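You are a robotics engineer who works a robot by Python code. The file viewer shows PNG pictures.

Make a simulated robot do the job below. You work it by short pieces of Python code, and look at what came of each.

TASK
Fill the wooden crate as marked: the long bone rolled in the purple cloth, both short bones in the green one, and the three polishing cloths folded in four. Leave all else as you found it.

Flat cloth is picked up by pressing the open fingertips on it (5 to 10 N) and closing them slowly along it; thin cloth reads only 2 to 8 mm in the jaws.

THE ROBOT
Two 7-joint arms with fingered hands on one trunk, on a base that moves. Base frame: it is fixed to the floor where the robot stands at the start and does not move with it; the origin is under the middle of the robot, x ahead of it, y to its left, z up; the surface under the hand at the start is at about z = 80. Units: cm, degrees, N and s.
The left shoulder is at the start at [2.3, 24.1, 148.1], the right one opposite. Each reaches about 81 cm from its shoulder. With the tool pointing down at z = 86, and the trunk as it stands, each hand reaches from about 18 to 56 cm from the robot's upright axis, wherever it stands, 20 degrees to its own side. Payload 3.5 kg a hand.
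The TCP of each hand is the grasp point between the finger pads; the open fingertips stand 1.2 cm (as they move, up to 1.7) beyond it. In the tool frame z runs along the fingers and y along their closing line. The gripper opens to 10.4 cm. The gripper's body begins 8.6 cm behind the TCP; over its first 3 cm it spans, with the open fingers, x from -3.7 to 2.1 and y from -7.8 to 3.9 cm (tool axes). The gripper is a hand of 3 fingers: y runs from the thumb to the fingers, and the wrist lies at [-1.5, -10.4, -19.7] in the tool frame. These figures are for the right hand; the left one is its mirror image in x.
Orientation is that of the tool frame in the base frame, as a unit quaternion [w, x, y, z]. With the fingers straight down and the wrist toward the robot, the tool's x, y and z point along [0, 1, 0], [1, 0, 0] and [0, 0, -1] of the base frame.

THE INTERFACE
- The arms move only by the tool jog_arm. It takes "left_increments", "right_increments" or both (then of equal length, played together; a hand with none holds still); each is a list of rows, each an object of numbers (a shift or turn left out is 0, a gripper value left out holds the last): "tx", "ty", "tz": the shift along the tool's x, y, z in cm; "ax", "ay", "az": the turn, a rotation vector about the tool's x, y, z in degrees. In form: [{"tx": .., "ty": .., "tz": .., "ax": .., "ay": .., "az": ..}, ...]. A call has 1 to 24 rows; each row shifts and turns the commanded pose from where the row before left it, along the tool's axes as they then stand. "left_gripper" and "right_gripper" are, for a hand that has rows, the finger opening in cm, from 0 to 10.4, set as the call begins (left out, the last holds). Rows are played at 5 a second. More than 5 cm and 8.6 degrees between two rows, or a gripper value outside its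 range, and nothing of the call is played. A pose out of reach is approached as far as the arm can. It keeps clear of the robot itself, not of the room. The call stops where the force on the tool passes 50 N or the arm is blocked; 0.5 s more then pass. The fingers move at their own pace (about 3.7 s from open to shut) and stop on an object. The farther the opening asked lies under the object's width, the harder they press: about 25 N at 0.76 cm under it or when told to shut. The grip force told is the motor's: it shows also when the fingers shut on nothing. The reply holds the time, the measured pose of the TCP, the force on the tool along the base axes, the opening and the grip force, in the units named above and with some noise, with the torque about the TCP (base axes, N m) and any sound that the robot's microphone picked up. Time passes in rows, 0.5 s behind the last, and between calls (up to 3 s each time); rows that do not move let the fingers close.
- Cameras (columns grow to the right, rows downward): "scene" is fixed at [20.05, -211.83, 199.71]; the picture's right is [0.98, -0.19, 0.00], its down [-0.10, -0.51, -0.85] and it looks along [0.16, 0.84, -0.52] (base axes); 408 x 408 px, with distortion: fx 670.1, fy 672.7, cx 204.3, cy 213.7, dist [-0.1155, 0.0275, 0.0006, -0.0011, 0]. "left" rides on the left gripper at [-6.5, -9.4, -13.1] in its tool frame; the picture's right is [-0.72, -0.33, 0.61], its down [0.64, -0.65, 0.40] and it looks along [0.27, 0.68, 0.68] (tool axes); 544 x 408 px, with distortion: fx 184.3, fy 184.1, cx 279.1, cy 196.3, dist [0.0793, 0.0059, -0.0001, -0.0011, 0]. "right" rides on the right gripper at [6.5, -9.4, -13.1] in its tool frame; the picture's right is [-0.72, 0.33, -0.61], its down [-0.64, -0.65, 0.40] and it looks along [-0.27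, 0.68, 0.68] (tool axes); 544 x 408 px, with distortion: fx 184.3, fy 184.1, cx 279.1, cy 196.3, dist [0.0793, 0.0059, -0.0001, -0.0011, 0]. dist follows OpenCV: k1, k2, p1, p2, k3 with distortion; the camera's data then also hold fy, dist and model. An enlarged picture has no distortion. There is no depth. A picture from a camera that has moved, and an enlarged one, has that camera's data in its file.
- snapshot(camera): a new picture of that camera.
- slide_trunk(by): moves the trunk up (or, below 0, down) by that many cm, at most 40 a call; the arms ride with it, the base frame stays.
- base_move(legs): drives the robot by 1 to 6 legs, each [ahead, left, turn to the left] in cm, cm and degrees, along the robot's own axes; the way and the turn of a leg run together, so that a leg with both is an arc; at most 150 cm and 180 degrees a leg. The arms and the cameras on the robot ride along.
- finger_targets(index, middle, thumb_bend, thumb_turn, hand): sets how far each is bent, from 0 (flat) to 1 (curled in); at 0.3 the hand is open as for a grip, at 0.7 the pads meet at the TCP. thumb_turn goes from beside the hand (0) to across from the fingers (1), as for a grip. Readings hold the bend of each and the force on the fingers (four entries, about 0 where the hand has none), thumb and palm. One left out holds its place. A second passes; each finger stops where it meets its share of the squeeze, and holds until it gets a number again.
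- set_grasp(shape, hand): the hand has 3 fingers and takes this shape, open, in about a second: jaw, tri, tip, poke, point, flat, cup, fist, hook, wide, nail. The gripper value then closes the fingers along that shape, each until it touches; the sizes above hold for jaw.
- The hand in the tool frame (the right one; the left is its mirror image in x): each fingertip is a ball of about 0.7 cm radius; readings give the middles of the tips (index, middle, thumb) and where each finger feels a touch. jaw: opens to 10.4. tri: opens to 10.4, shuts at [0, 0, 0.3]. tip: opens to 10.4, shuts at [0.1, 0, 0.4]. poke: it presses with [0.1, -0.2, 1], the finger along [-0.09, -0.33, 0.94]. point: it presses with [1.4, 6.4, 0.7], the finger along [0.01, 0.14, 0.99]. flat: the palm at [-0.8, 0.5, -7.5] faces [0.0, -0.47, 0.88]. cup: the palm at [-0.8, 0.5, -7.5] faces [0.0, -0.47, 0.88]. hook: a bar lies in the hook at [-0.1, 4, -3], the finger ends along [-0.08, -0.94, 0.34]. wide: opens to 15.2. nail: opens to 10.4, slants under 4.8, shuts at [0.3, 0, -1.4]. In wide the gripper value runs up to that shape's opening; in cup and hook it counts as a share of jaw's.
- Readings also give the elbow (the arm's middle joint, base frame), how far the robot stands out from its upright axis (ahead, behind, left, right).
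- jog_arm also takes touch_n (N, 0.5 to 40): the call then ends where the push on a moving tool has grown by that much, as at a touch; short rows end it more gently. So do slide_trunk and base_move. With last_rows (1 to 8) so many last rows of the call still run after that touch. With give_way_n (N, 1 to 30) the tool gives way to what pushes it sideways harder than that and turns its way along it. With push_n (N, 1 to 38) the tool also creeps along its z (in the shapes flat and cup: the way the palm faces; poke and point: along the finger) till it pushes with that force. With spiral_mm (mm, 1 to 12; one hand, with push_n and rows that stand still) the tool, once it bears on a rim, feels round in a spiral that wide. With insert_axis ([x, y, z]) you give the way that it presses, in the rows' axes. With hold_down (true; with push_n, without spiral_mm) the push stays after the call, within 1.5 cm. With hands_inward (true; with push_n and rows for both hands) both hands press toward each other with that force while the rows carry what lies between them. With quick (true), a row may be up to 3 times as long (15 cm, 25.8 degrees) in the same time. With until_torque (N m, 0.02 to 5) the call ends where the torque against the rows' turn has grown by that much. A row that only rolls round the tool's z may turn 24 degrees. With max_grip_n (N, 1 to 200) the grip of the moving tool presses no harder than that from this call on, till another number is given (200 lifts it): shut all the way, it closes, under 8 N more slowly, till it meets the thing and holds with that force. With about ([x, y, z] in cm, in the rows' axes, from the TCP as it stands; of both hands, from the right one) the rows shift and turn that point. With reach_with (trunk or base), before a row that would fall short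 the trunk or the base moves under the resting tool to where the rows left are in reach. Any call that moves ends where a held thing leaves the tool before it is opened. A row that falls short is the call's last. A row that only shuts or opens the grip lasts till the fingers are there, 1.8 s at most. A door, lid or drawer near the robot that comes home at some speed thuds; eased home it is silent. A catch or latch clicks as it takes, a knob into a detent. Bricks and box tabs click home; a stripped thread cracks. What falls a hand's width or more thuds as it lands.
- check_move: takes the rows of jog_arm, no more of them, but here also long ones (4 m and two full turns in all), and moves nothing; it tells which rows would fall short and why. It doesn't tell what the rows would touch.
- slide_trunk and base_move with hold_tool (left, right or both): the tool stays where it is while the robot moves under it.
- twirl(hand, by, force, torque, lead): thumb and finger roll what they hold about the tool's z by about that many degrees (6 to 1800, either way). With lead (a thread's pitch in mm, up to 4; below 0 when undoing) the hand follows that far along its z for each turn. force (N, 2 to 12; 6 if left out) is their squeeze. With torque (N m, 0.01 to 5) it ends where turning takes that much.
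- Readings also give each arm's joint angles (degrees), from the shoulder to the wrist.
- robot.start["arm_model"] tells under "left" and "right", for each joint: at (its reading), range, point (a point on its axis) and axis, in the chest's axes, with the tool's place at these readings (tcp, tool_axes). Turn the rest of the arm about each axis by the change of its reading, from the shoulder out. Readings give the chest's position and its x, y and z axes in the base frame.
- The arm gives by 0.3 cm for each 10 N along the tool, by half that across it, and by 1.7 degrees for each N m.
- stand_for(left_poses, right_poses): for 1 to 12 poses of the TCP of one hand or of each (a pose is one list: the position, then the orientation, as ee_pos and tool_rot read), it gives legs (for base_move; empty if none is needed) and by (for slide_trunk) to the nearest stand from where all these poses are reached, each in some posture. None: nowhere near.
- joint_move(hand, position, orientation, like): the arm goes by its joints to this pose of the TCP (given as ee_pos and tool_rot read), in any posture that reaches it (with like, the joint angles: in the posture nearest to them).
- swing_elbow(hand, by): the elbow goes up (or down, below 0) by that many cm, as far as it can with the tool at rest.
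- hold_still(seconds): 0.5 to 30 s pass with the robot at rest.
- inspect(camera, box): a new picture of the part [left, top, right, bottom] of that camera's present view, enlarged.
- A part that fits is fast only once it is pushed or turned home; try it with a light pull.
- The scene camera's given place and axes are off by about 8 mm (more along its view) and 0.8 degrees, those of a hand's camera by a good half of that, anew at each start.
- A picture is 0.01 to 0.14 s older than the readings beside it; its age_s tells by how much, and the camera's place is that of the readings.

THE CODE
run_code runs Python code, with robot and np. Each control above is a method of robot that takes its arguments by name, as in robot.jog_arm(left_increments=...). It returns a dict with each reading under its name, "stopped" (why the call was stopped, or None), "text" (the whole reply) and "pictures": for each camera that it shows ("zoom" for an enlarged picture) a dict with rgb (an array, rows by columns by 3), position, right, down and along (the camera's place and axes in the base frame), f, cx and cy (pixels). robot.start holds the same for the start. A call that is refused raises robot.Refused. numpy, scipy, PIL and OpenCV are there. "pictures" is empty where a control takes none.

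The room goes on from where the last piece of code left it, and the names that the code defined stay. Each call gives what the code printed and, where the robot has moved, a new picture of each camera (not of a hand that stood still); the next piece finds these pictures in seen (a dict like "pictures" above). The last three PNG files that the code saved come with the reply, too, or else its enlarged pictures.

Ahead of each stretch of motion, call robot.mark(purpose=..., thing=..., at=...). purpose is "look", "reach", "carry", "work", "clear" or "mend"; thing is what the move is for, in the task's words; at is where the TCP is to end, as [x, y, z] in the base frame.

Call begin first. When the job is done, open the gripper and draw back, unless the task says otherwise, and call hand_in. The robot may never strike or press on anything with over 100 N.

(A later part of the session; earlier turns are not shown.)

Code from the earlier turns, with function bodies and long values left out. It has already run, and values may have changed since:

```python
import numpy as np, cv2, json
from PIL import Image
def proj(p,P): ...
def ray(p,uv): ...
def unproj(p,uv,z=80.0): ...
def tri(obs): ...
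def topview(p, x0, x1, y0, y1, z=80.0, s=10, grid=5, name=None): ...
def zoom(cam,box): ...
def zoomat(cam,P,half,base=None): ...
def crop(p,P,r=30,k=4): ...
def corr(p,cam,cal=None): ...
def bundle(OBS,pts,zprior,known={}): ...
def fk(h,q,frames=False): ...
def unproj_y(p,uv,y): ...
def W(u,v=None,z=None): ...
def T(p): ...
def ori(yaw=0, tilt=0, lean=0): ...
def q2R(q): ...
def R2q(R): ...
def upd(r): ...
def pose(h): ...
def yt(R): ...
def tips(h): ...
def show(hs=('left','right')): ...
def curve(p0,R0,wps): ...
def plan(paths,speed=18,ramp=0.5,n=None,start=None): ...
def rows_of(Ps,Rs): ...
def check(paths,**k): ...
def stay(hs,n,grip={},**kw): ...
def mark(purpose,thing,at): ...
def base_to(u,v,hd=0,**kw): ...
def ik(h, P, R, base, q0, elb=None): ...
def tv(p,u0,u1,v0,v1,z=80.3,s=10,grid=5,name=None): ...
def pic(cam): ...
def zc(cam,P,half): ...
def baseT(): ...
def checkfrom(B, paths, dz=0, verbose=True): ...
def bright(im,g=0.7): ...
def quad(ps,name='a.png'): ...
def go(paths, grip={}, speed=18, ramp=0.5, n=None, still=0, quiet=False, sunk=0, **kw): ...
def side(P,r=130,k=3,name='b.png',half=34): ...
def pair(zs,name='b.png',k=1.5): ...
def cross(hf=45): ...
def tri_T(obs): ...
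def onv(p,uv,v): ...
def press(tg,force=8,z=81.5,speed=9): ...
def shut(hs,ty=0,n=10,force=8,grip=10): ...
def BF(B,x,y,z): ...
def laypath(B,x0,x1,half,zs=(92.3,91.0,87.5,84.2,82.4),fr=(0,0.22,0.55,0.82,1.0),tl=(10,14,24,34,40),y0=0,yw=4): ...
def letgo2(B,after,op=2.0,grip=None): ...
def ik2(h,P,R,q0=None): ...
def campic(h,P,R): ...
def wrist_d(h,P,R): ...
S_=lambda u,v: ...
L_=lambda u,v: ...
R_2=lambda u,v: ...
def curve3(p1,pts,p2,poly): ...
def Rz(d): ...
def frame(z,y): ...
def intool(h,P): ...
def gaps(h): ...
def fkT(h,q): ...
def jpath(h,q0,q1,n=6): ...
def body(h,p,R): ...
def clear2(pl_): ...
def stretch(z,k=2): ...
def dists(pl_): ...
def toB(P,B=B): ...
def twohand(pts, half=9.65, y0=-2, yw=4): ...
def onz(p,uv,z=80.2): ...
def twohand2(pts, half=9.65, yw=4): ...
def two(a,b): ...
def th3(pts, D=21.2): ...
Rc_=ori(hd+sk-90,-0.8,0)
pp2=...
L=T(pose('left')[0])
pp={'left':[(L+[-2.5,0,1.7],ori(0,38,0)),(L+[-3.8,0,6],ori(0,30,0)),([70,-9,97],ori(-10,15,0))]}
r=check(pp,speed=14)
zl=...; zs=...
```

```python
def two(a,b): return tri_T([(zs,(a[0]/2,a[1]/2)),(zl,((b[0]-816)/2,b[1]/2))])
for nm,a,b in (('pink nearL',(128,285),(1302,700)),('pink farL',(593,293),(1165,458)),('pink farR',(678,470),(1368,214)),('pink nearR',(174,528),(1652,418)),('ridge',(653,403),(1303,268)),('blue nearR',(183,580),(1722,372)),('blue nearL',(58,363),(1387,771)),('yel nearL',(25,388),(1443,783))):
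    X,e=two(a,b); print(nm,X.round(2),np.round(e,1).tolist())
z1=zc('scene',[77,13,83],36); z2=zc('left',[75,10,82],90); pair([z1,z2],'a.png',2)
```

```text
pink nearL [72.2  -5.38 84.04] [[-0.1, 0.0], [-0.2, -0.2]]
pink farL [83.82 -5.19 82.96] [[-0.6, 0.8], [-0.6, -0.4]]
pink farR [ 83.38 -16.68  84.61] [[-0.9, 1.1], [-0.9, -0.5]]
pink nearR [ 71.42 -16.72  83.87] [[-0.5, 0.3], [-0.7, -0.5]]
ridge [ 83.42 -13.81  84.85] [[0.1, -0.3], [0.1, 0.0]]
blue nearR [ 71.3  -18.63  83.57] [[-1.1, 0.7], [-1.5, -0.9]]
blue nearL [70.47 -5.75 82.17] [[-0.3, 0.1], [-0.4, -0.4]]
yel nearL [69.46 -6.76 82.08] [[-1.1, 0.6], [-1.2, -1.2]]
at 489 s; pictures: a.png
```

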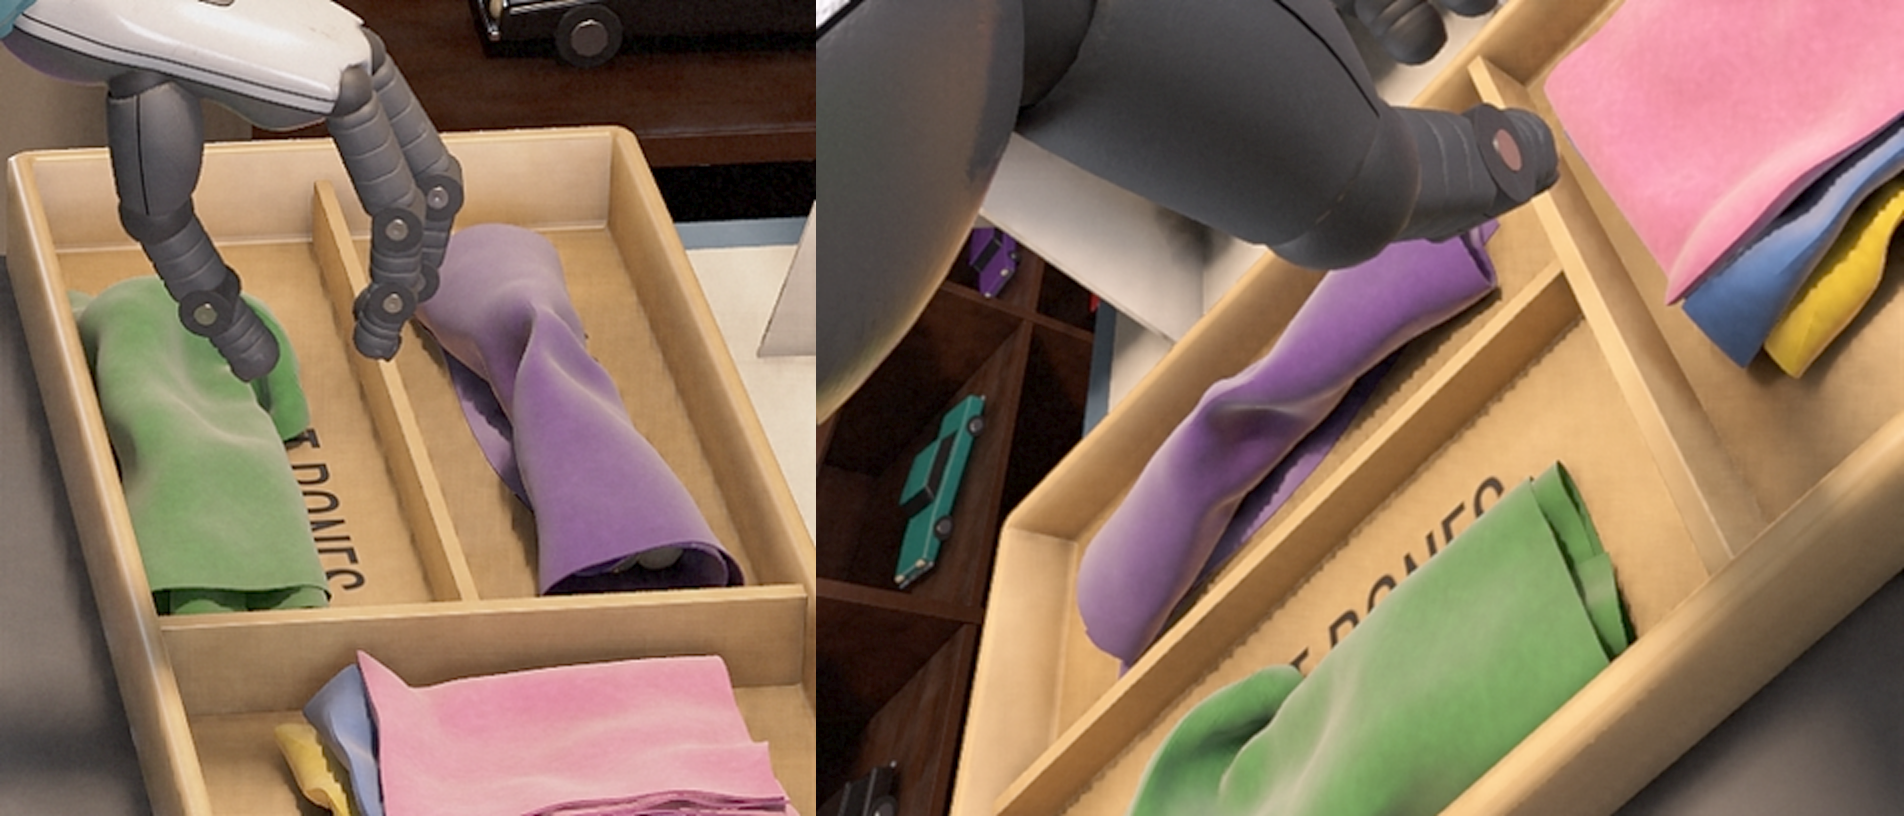

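```python
Rp_=ori(-8,14,0)
pp={'left':[([78.5,-13,91],Rp_),([81.2,-13.9,86.8],Rp_),([81.2,-13.9,84.1],Rp_)]}
r=check(pp,speed=12)
if 'every row' in r['text']:
    mark('work','polishing cloths',[81.2,-13.9,83.6])
    go(pp,speed=12)
    stay(['left'],4,push_n=4); print(tips('left').round(2))
    zs=zc('scene',[78,-12,84],28); zl=zc('left',[79,-14,83],90); pair([zs,zl],'a.png',2)
```

```text
11 rows: every row is in reach
left fingertips at the last pose, as now bent (base frame): [[81.6, -20.5, 84.0], [82.0, -18.9, 84.0], [78.2, -19.2, 83.2]]
t 492.0 stopped None base [ 10.12 -30.65] -20.0 chest z 131.96
left [ 81.09 -13.95  84.05] ypr [-8.1 13.6 -0.4] F [0.54 0.94 2.2 ] open 2.12 grip 0.1 q [  65.   40. -109.   55.    5.  -22.  108.] elb [ 49.  -0. 120.]
t 493.3 stopped None base [ 10.12 -30.65] -20.0 chest z 131.96
left [ 81.12 -13.85  83.8 ] ypr [-8.1 13.6 -0.2] F [0.47 0.43 1.1 ] open 2.05 grip 4.4 q [  65.   40. -109.   54.    4.  -22.  108.] elb [ 49.  -0. 119.]
[[ 82.22 -14.62  83.93]
 [ 82.74 -13.02  83.89]
 [ 80.09 -13.87  83.45]]
at 493 s; pictures: scene, left, a.png
```

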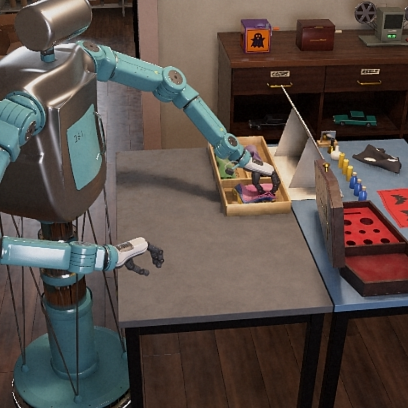

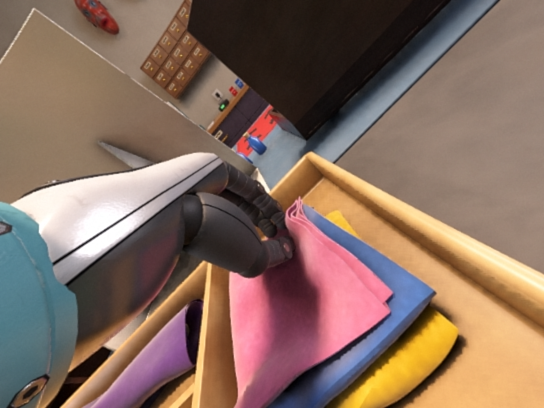

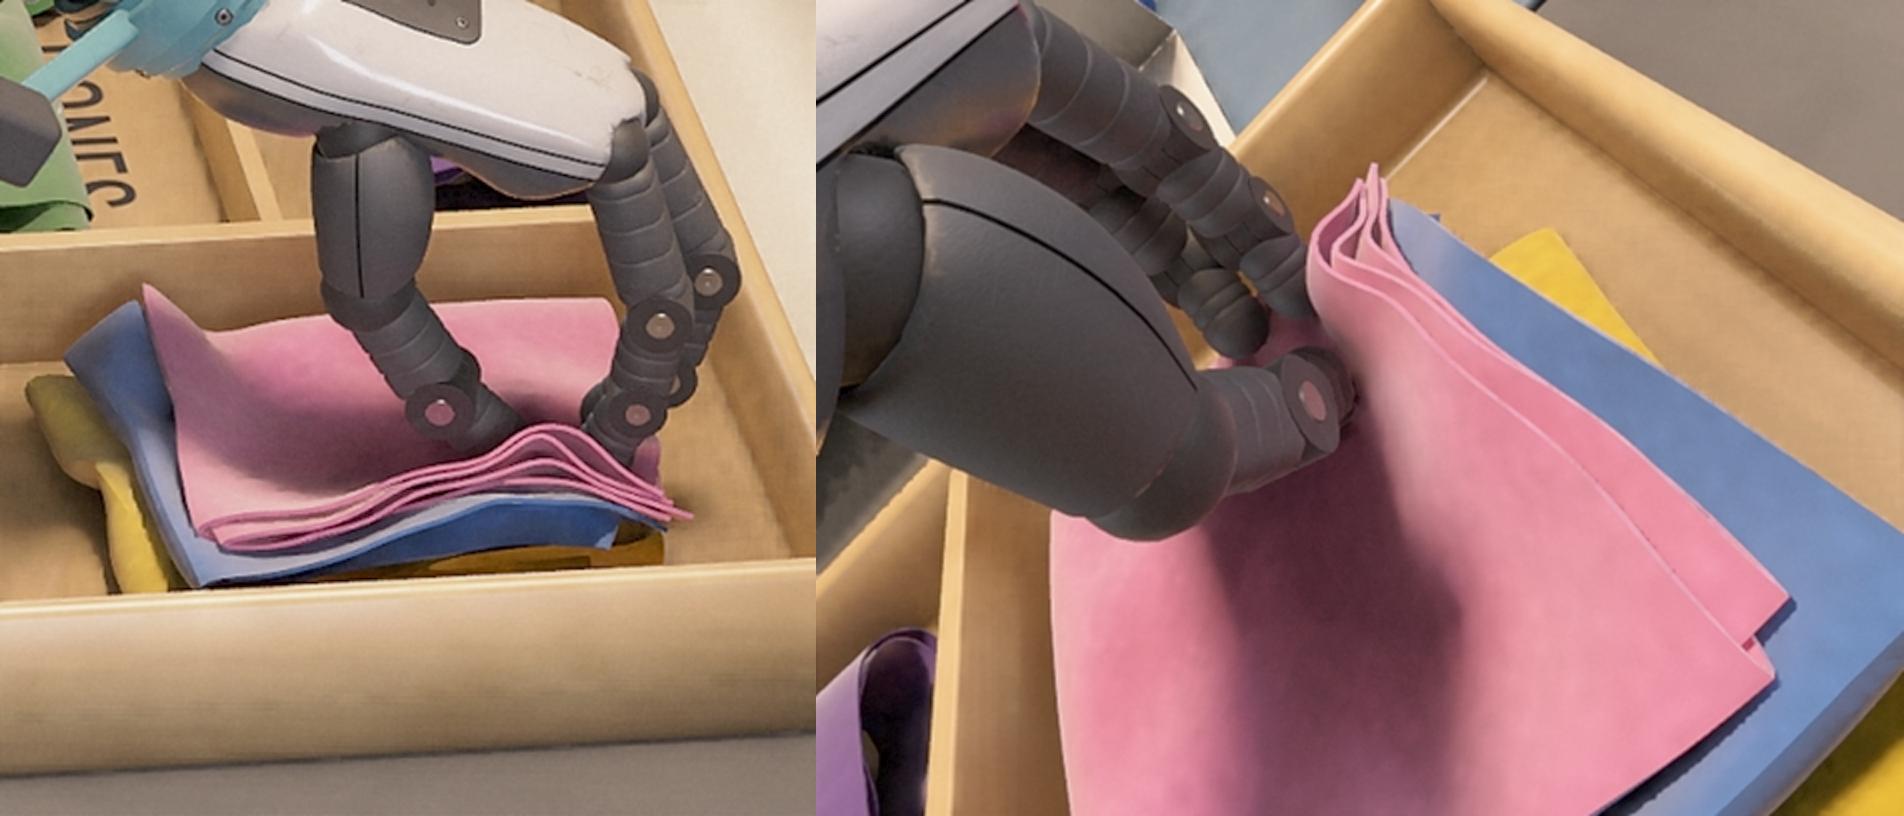

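```python
L=T(pose('left')[0])
pp={'left':[(L+[-0.3,0,4],Rp_),([77,-11,93],ori(-8,14,0)),([68,-8,99],ori(-10,14,0))]}
r=check(pp,speed=14)
if 'every row' in r['text']:
    mark('clear','polishing cloths',[68,-8,99])
    go(pp,speed=14,sunk=0.1)
    zs=zc('scene',[78,-12,84],28); zl=zc('left',[78,-12,83],70); pair([zs,zl],'a.png',2)
```

```text
11 rows: every row is in reach
left fingertips at the last pose, as now bent (base frame): [[68.4, -13.7, 99.0], [68.9, -12.1, 99.0], [66.1, -12.5, 98.4]]
t 496.4 stopped None base [ 10.12 -30.65] -20.0 chest z 131.97
left [68.01 -8.02 99.04] ypr [-9.7 14.1  0.1] F [1.16 0.58 0.1 ] open 2.14 grip 0.1 q [  83.   80. -113.  116.   11.  -44.   92.] elb [ 39.  16. 129.]
at 496 s; pictures: scene, left, a.png
```

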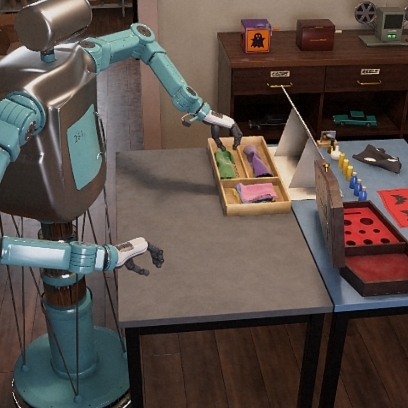

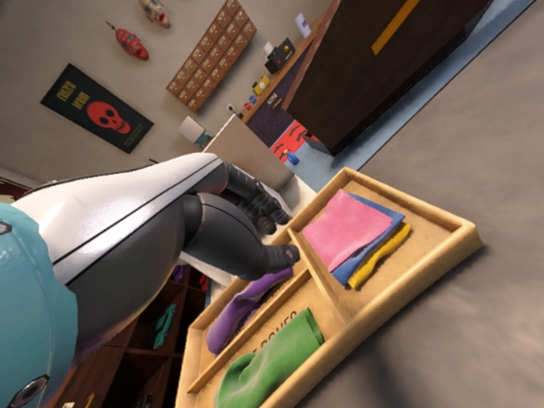

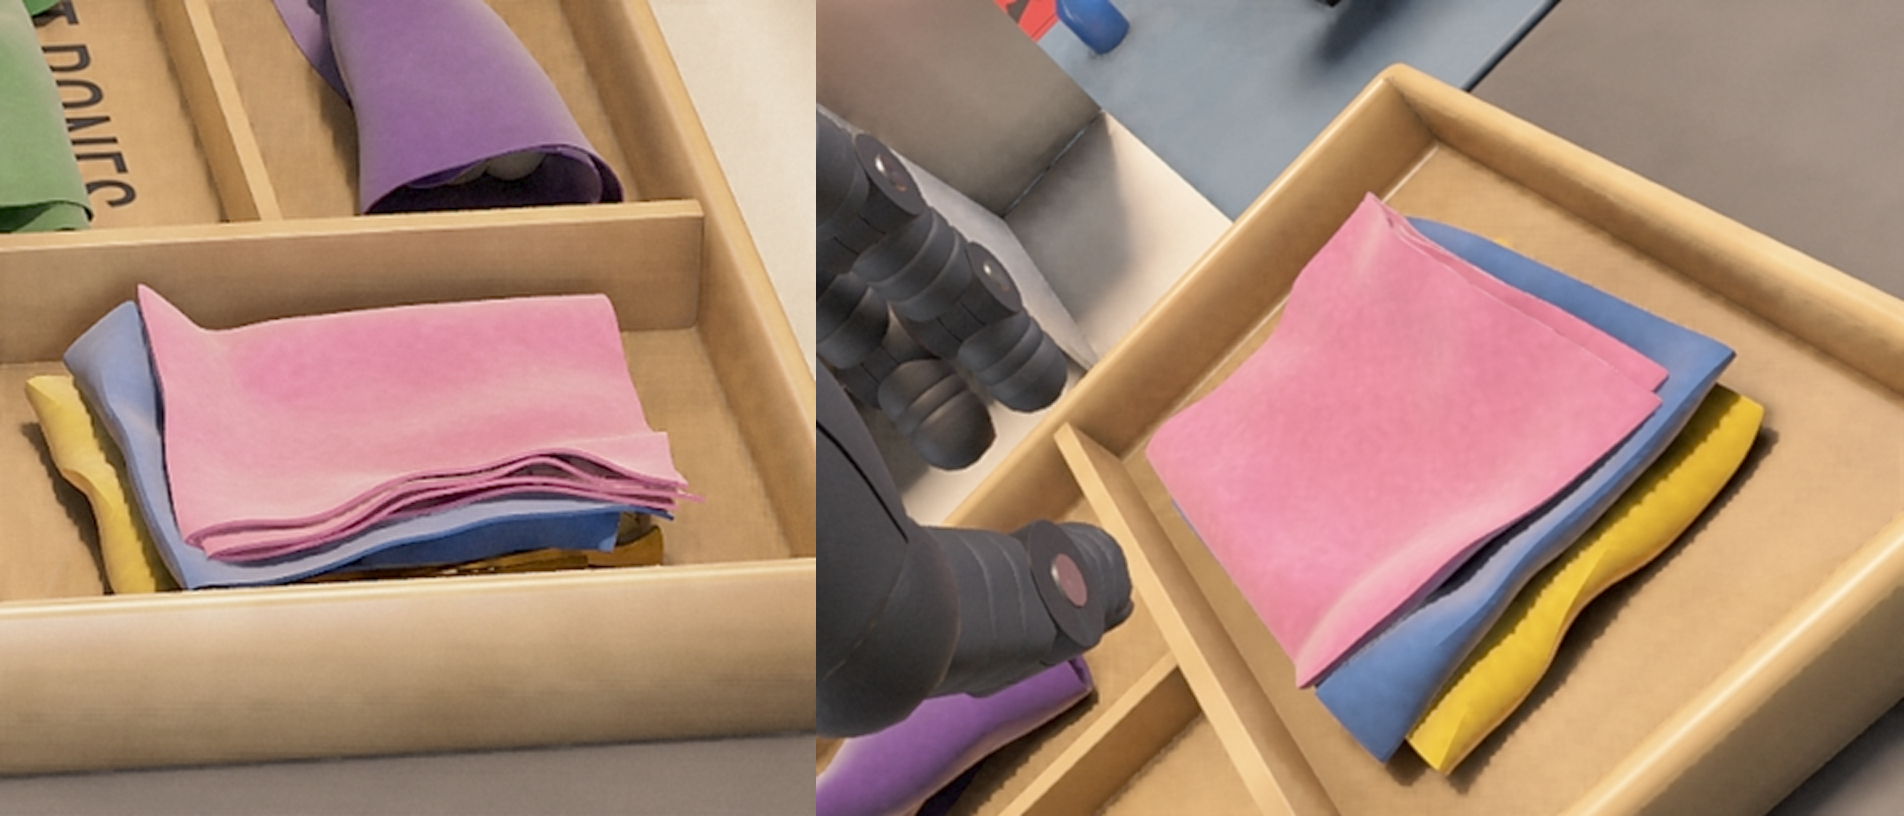

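```python
Rr=T(pose('right')[0])
pp={'left':[([54,-11,102],ori(-15,12,0))],'right':[(Rr+[0,0,1.5],None)]}
r=check(pp,speed=14)
if 'every row' in r['text']:
    mark('clear','wooden crate',[54,-11,102])
    go(pp,grip={'left':8,'right':8},speed=12,still=4)
s0=robot.start['pictures']['scene']['rgb']; s1=robot.snapshot(camera='scene')['pictures']['scene']['rgb']
up=lambda im: cv2.resize(im[60:340,180:408],None,fx=2.8,fy=2.8,interpolation=cv2.INTER_CUBIC)
df=np.clip(np.abs(cv2.GaussianBlur(s0,(3,3),0).astype(int)-cv2.GaussianBlur(s1,(3,3),0).astype(int))*4,0,255).astype(np.uint8)
Image.fromarray(np.hstack([up(s0),up(s1),up(df)])).save('a.png')
z=zc('scene',[77,4,83],48); Image.fromarray(bright(cv2.resize(z['rgb'],None,fx=2.5,fy=2.5,interpolation=cv2.INTER_CUBIC))).save('b.png')
```

```text
8 rows: left hand would fall short: row 7, 8 (row 7: joint 4 at its end (1 is at the shoulder); short by 0.8 cm and 0.0 degrees; the last pose is in reach with the trunk moved by 5.0 cm; with reach_with the robot looks for a place from which the rows are in reach)
left fingertips at the last pose, as now bent (base frame): [[54.6, -15.9, 102.0], [55.2, -14.3, 102.0], [51.4, -14.1, 101.3]]
right fingertips at the last pose, as now bent (base frame): [[34.7, -68.8, 97.1], [35.4, -70.4, 97.1], [32.2, -70.4, 95.3]]
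at 496 s; pictures: scene, a.png, b.png
```

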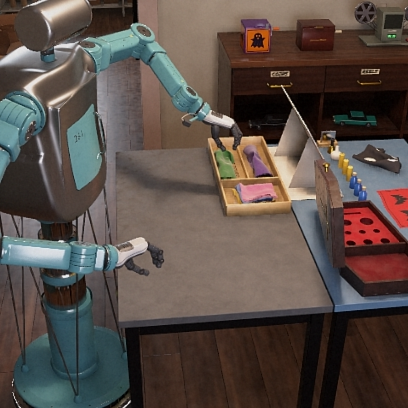

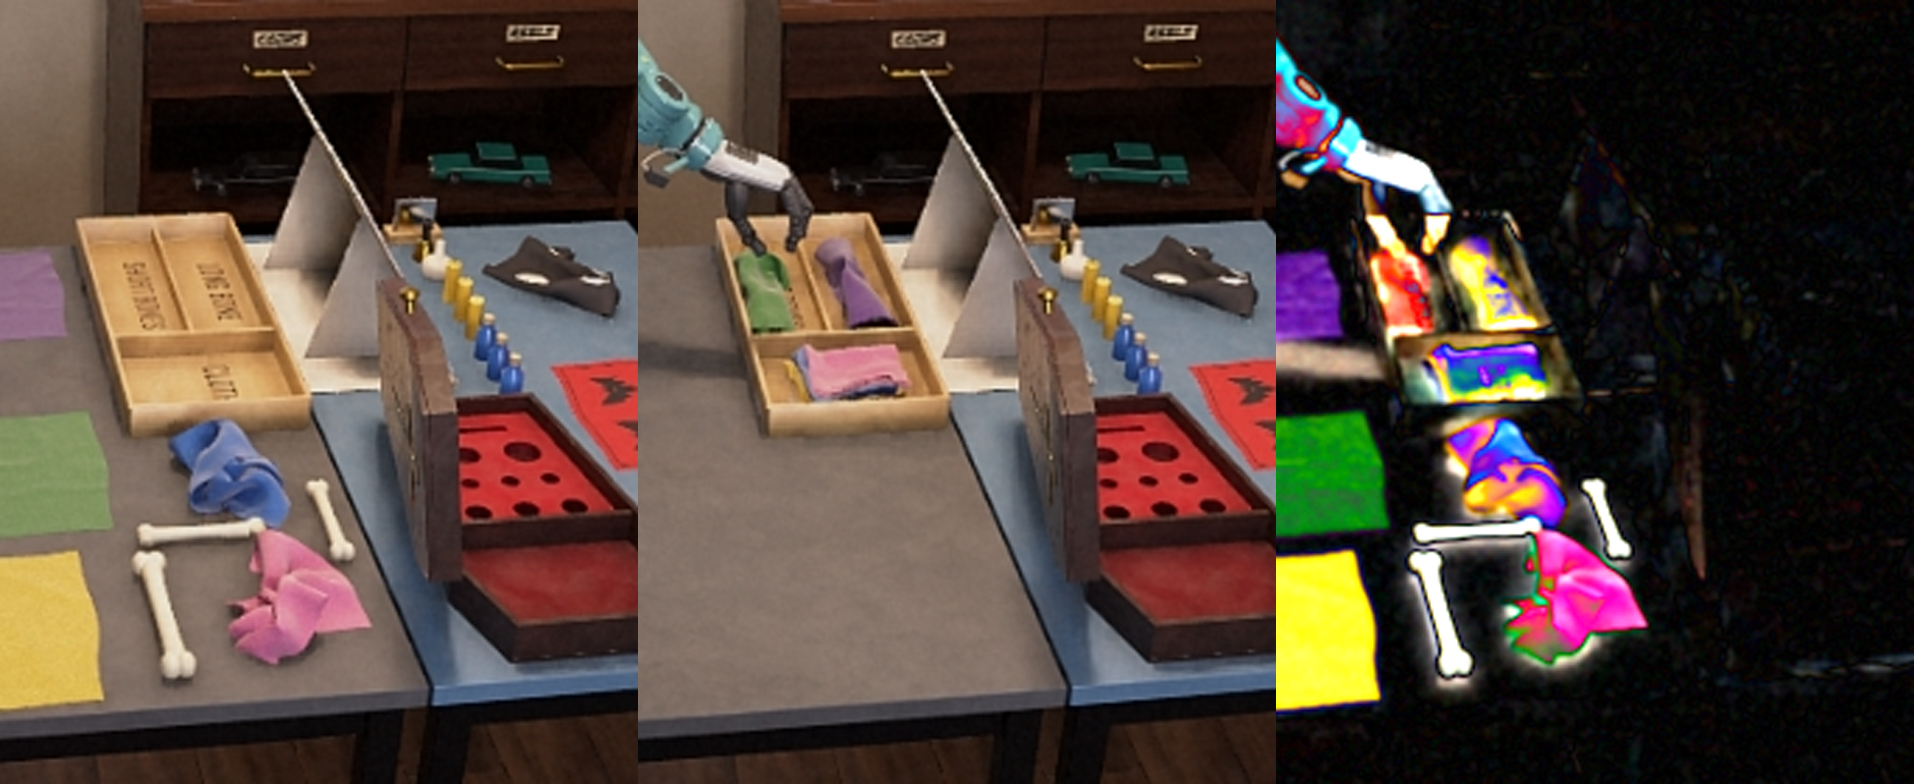

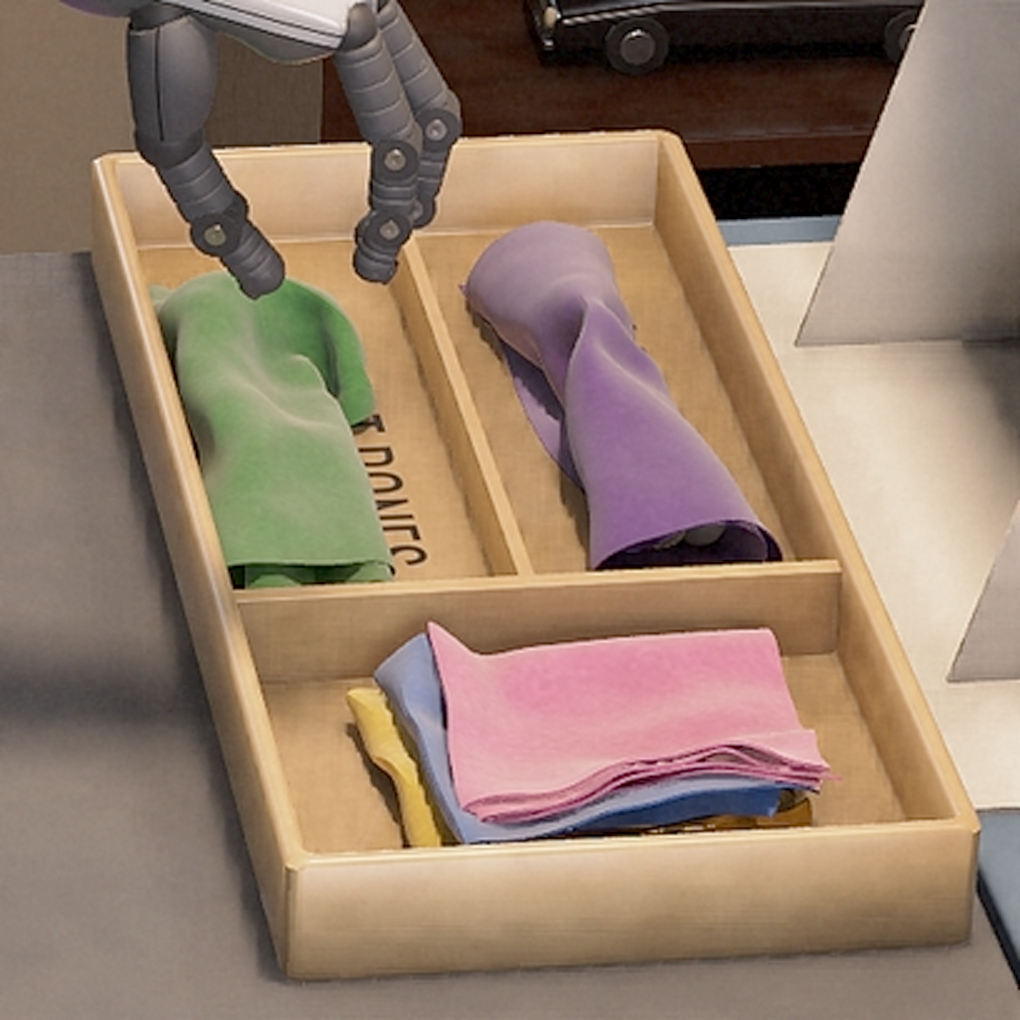

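```python
pp={'left':[([56,-20,101],ori(-18,12,0))],'right':[(Rr+[0,0,1.0],None)]}
r=check(pp,speed=12)
if 'every row' in r['text']:
    mark('clear','wooden crate',[56,-20,101])
    go(pp,grip={'left':8,'right':8},speed=12,still=3)
    z=zc('scene',[77,4,83],48); Image.fromarray(bright(cv2.resize(z['rgb'],None,fx=2.2,fy=2.2,interpolation=cv2.INTER_CUBIC))).save('b.png')
```

```text
10 rows: every row is in reach
left fingertips at the last pose, as now bent (base frame): [[55.9, -25.1, 101.0], [56.5, -23.5, 101.0], [52.7, -23.2, 100.3]]
right fingertips at the last pose, as now bent (base frame): [[34.8, -68.8, 96.6], [35.4, -70.4, 96.6], [32.2, -70.4, 94.8]]
t 499.1 stopped None base [ 10.12 -30.65] -20.0 chest z 131.97
left [ 56.   -19.97 101.05] ypr [-18.   12.3  -0.3] F [0.35 0.73 0.8 ] open 8.03 grip 0.1 q [  82.   69. -114.  141.    7.  -70.   97.] elb [ 44.  12. 128.]
right [ 38.26 -67.43  96.01] ypr [25.4 31.9 -0.3] F [-0.47 -0.43  0.4 ] open 8.14 grip 0.1 q [-17.  58.  -9. 113. 115. -21. -72.] elb [ -5. -77. 116.]
at 499 s; pictures: scene, right, left, b.png
```

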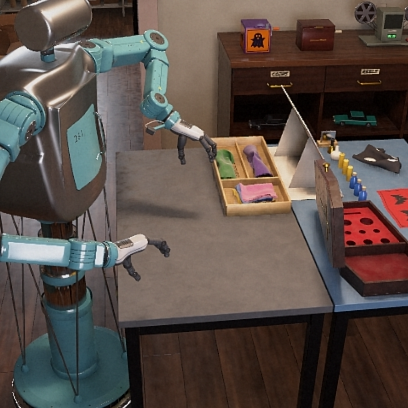

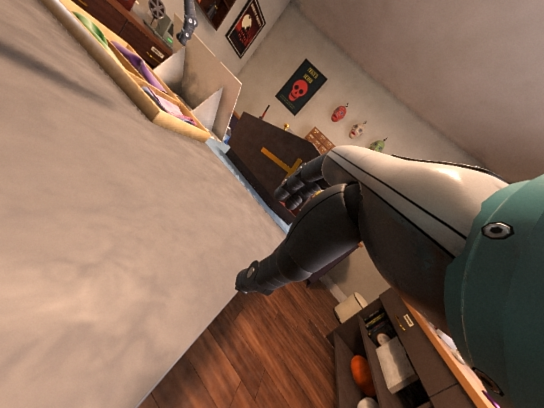

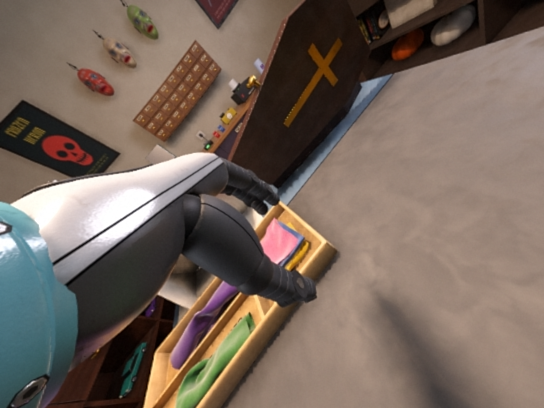

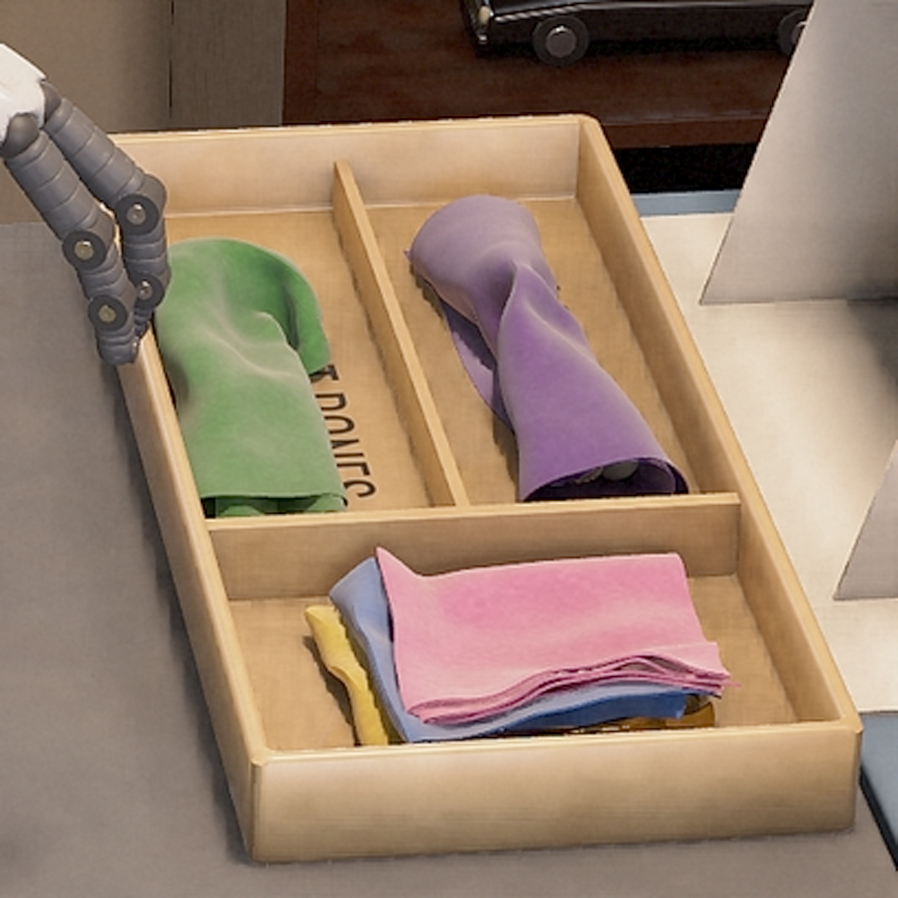

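Request:
hand_in()

```text
Handed in.
```

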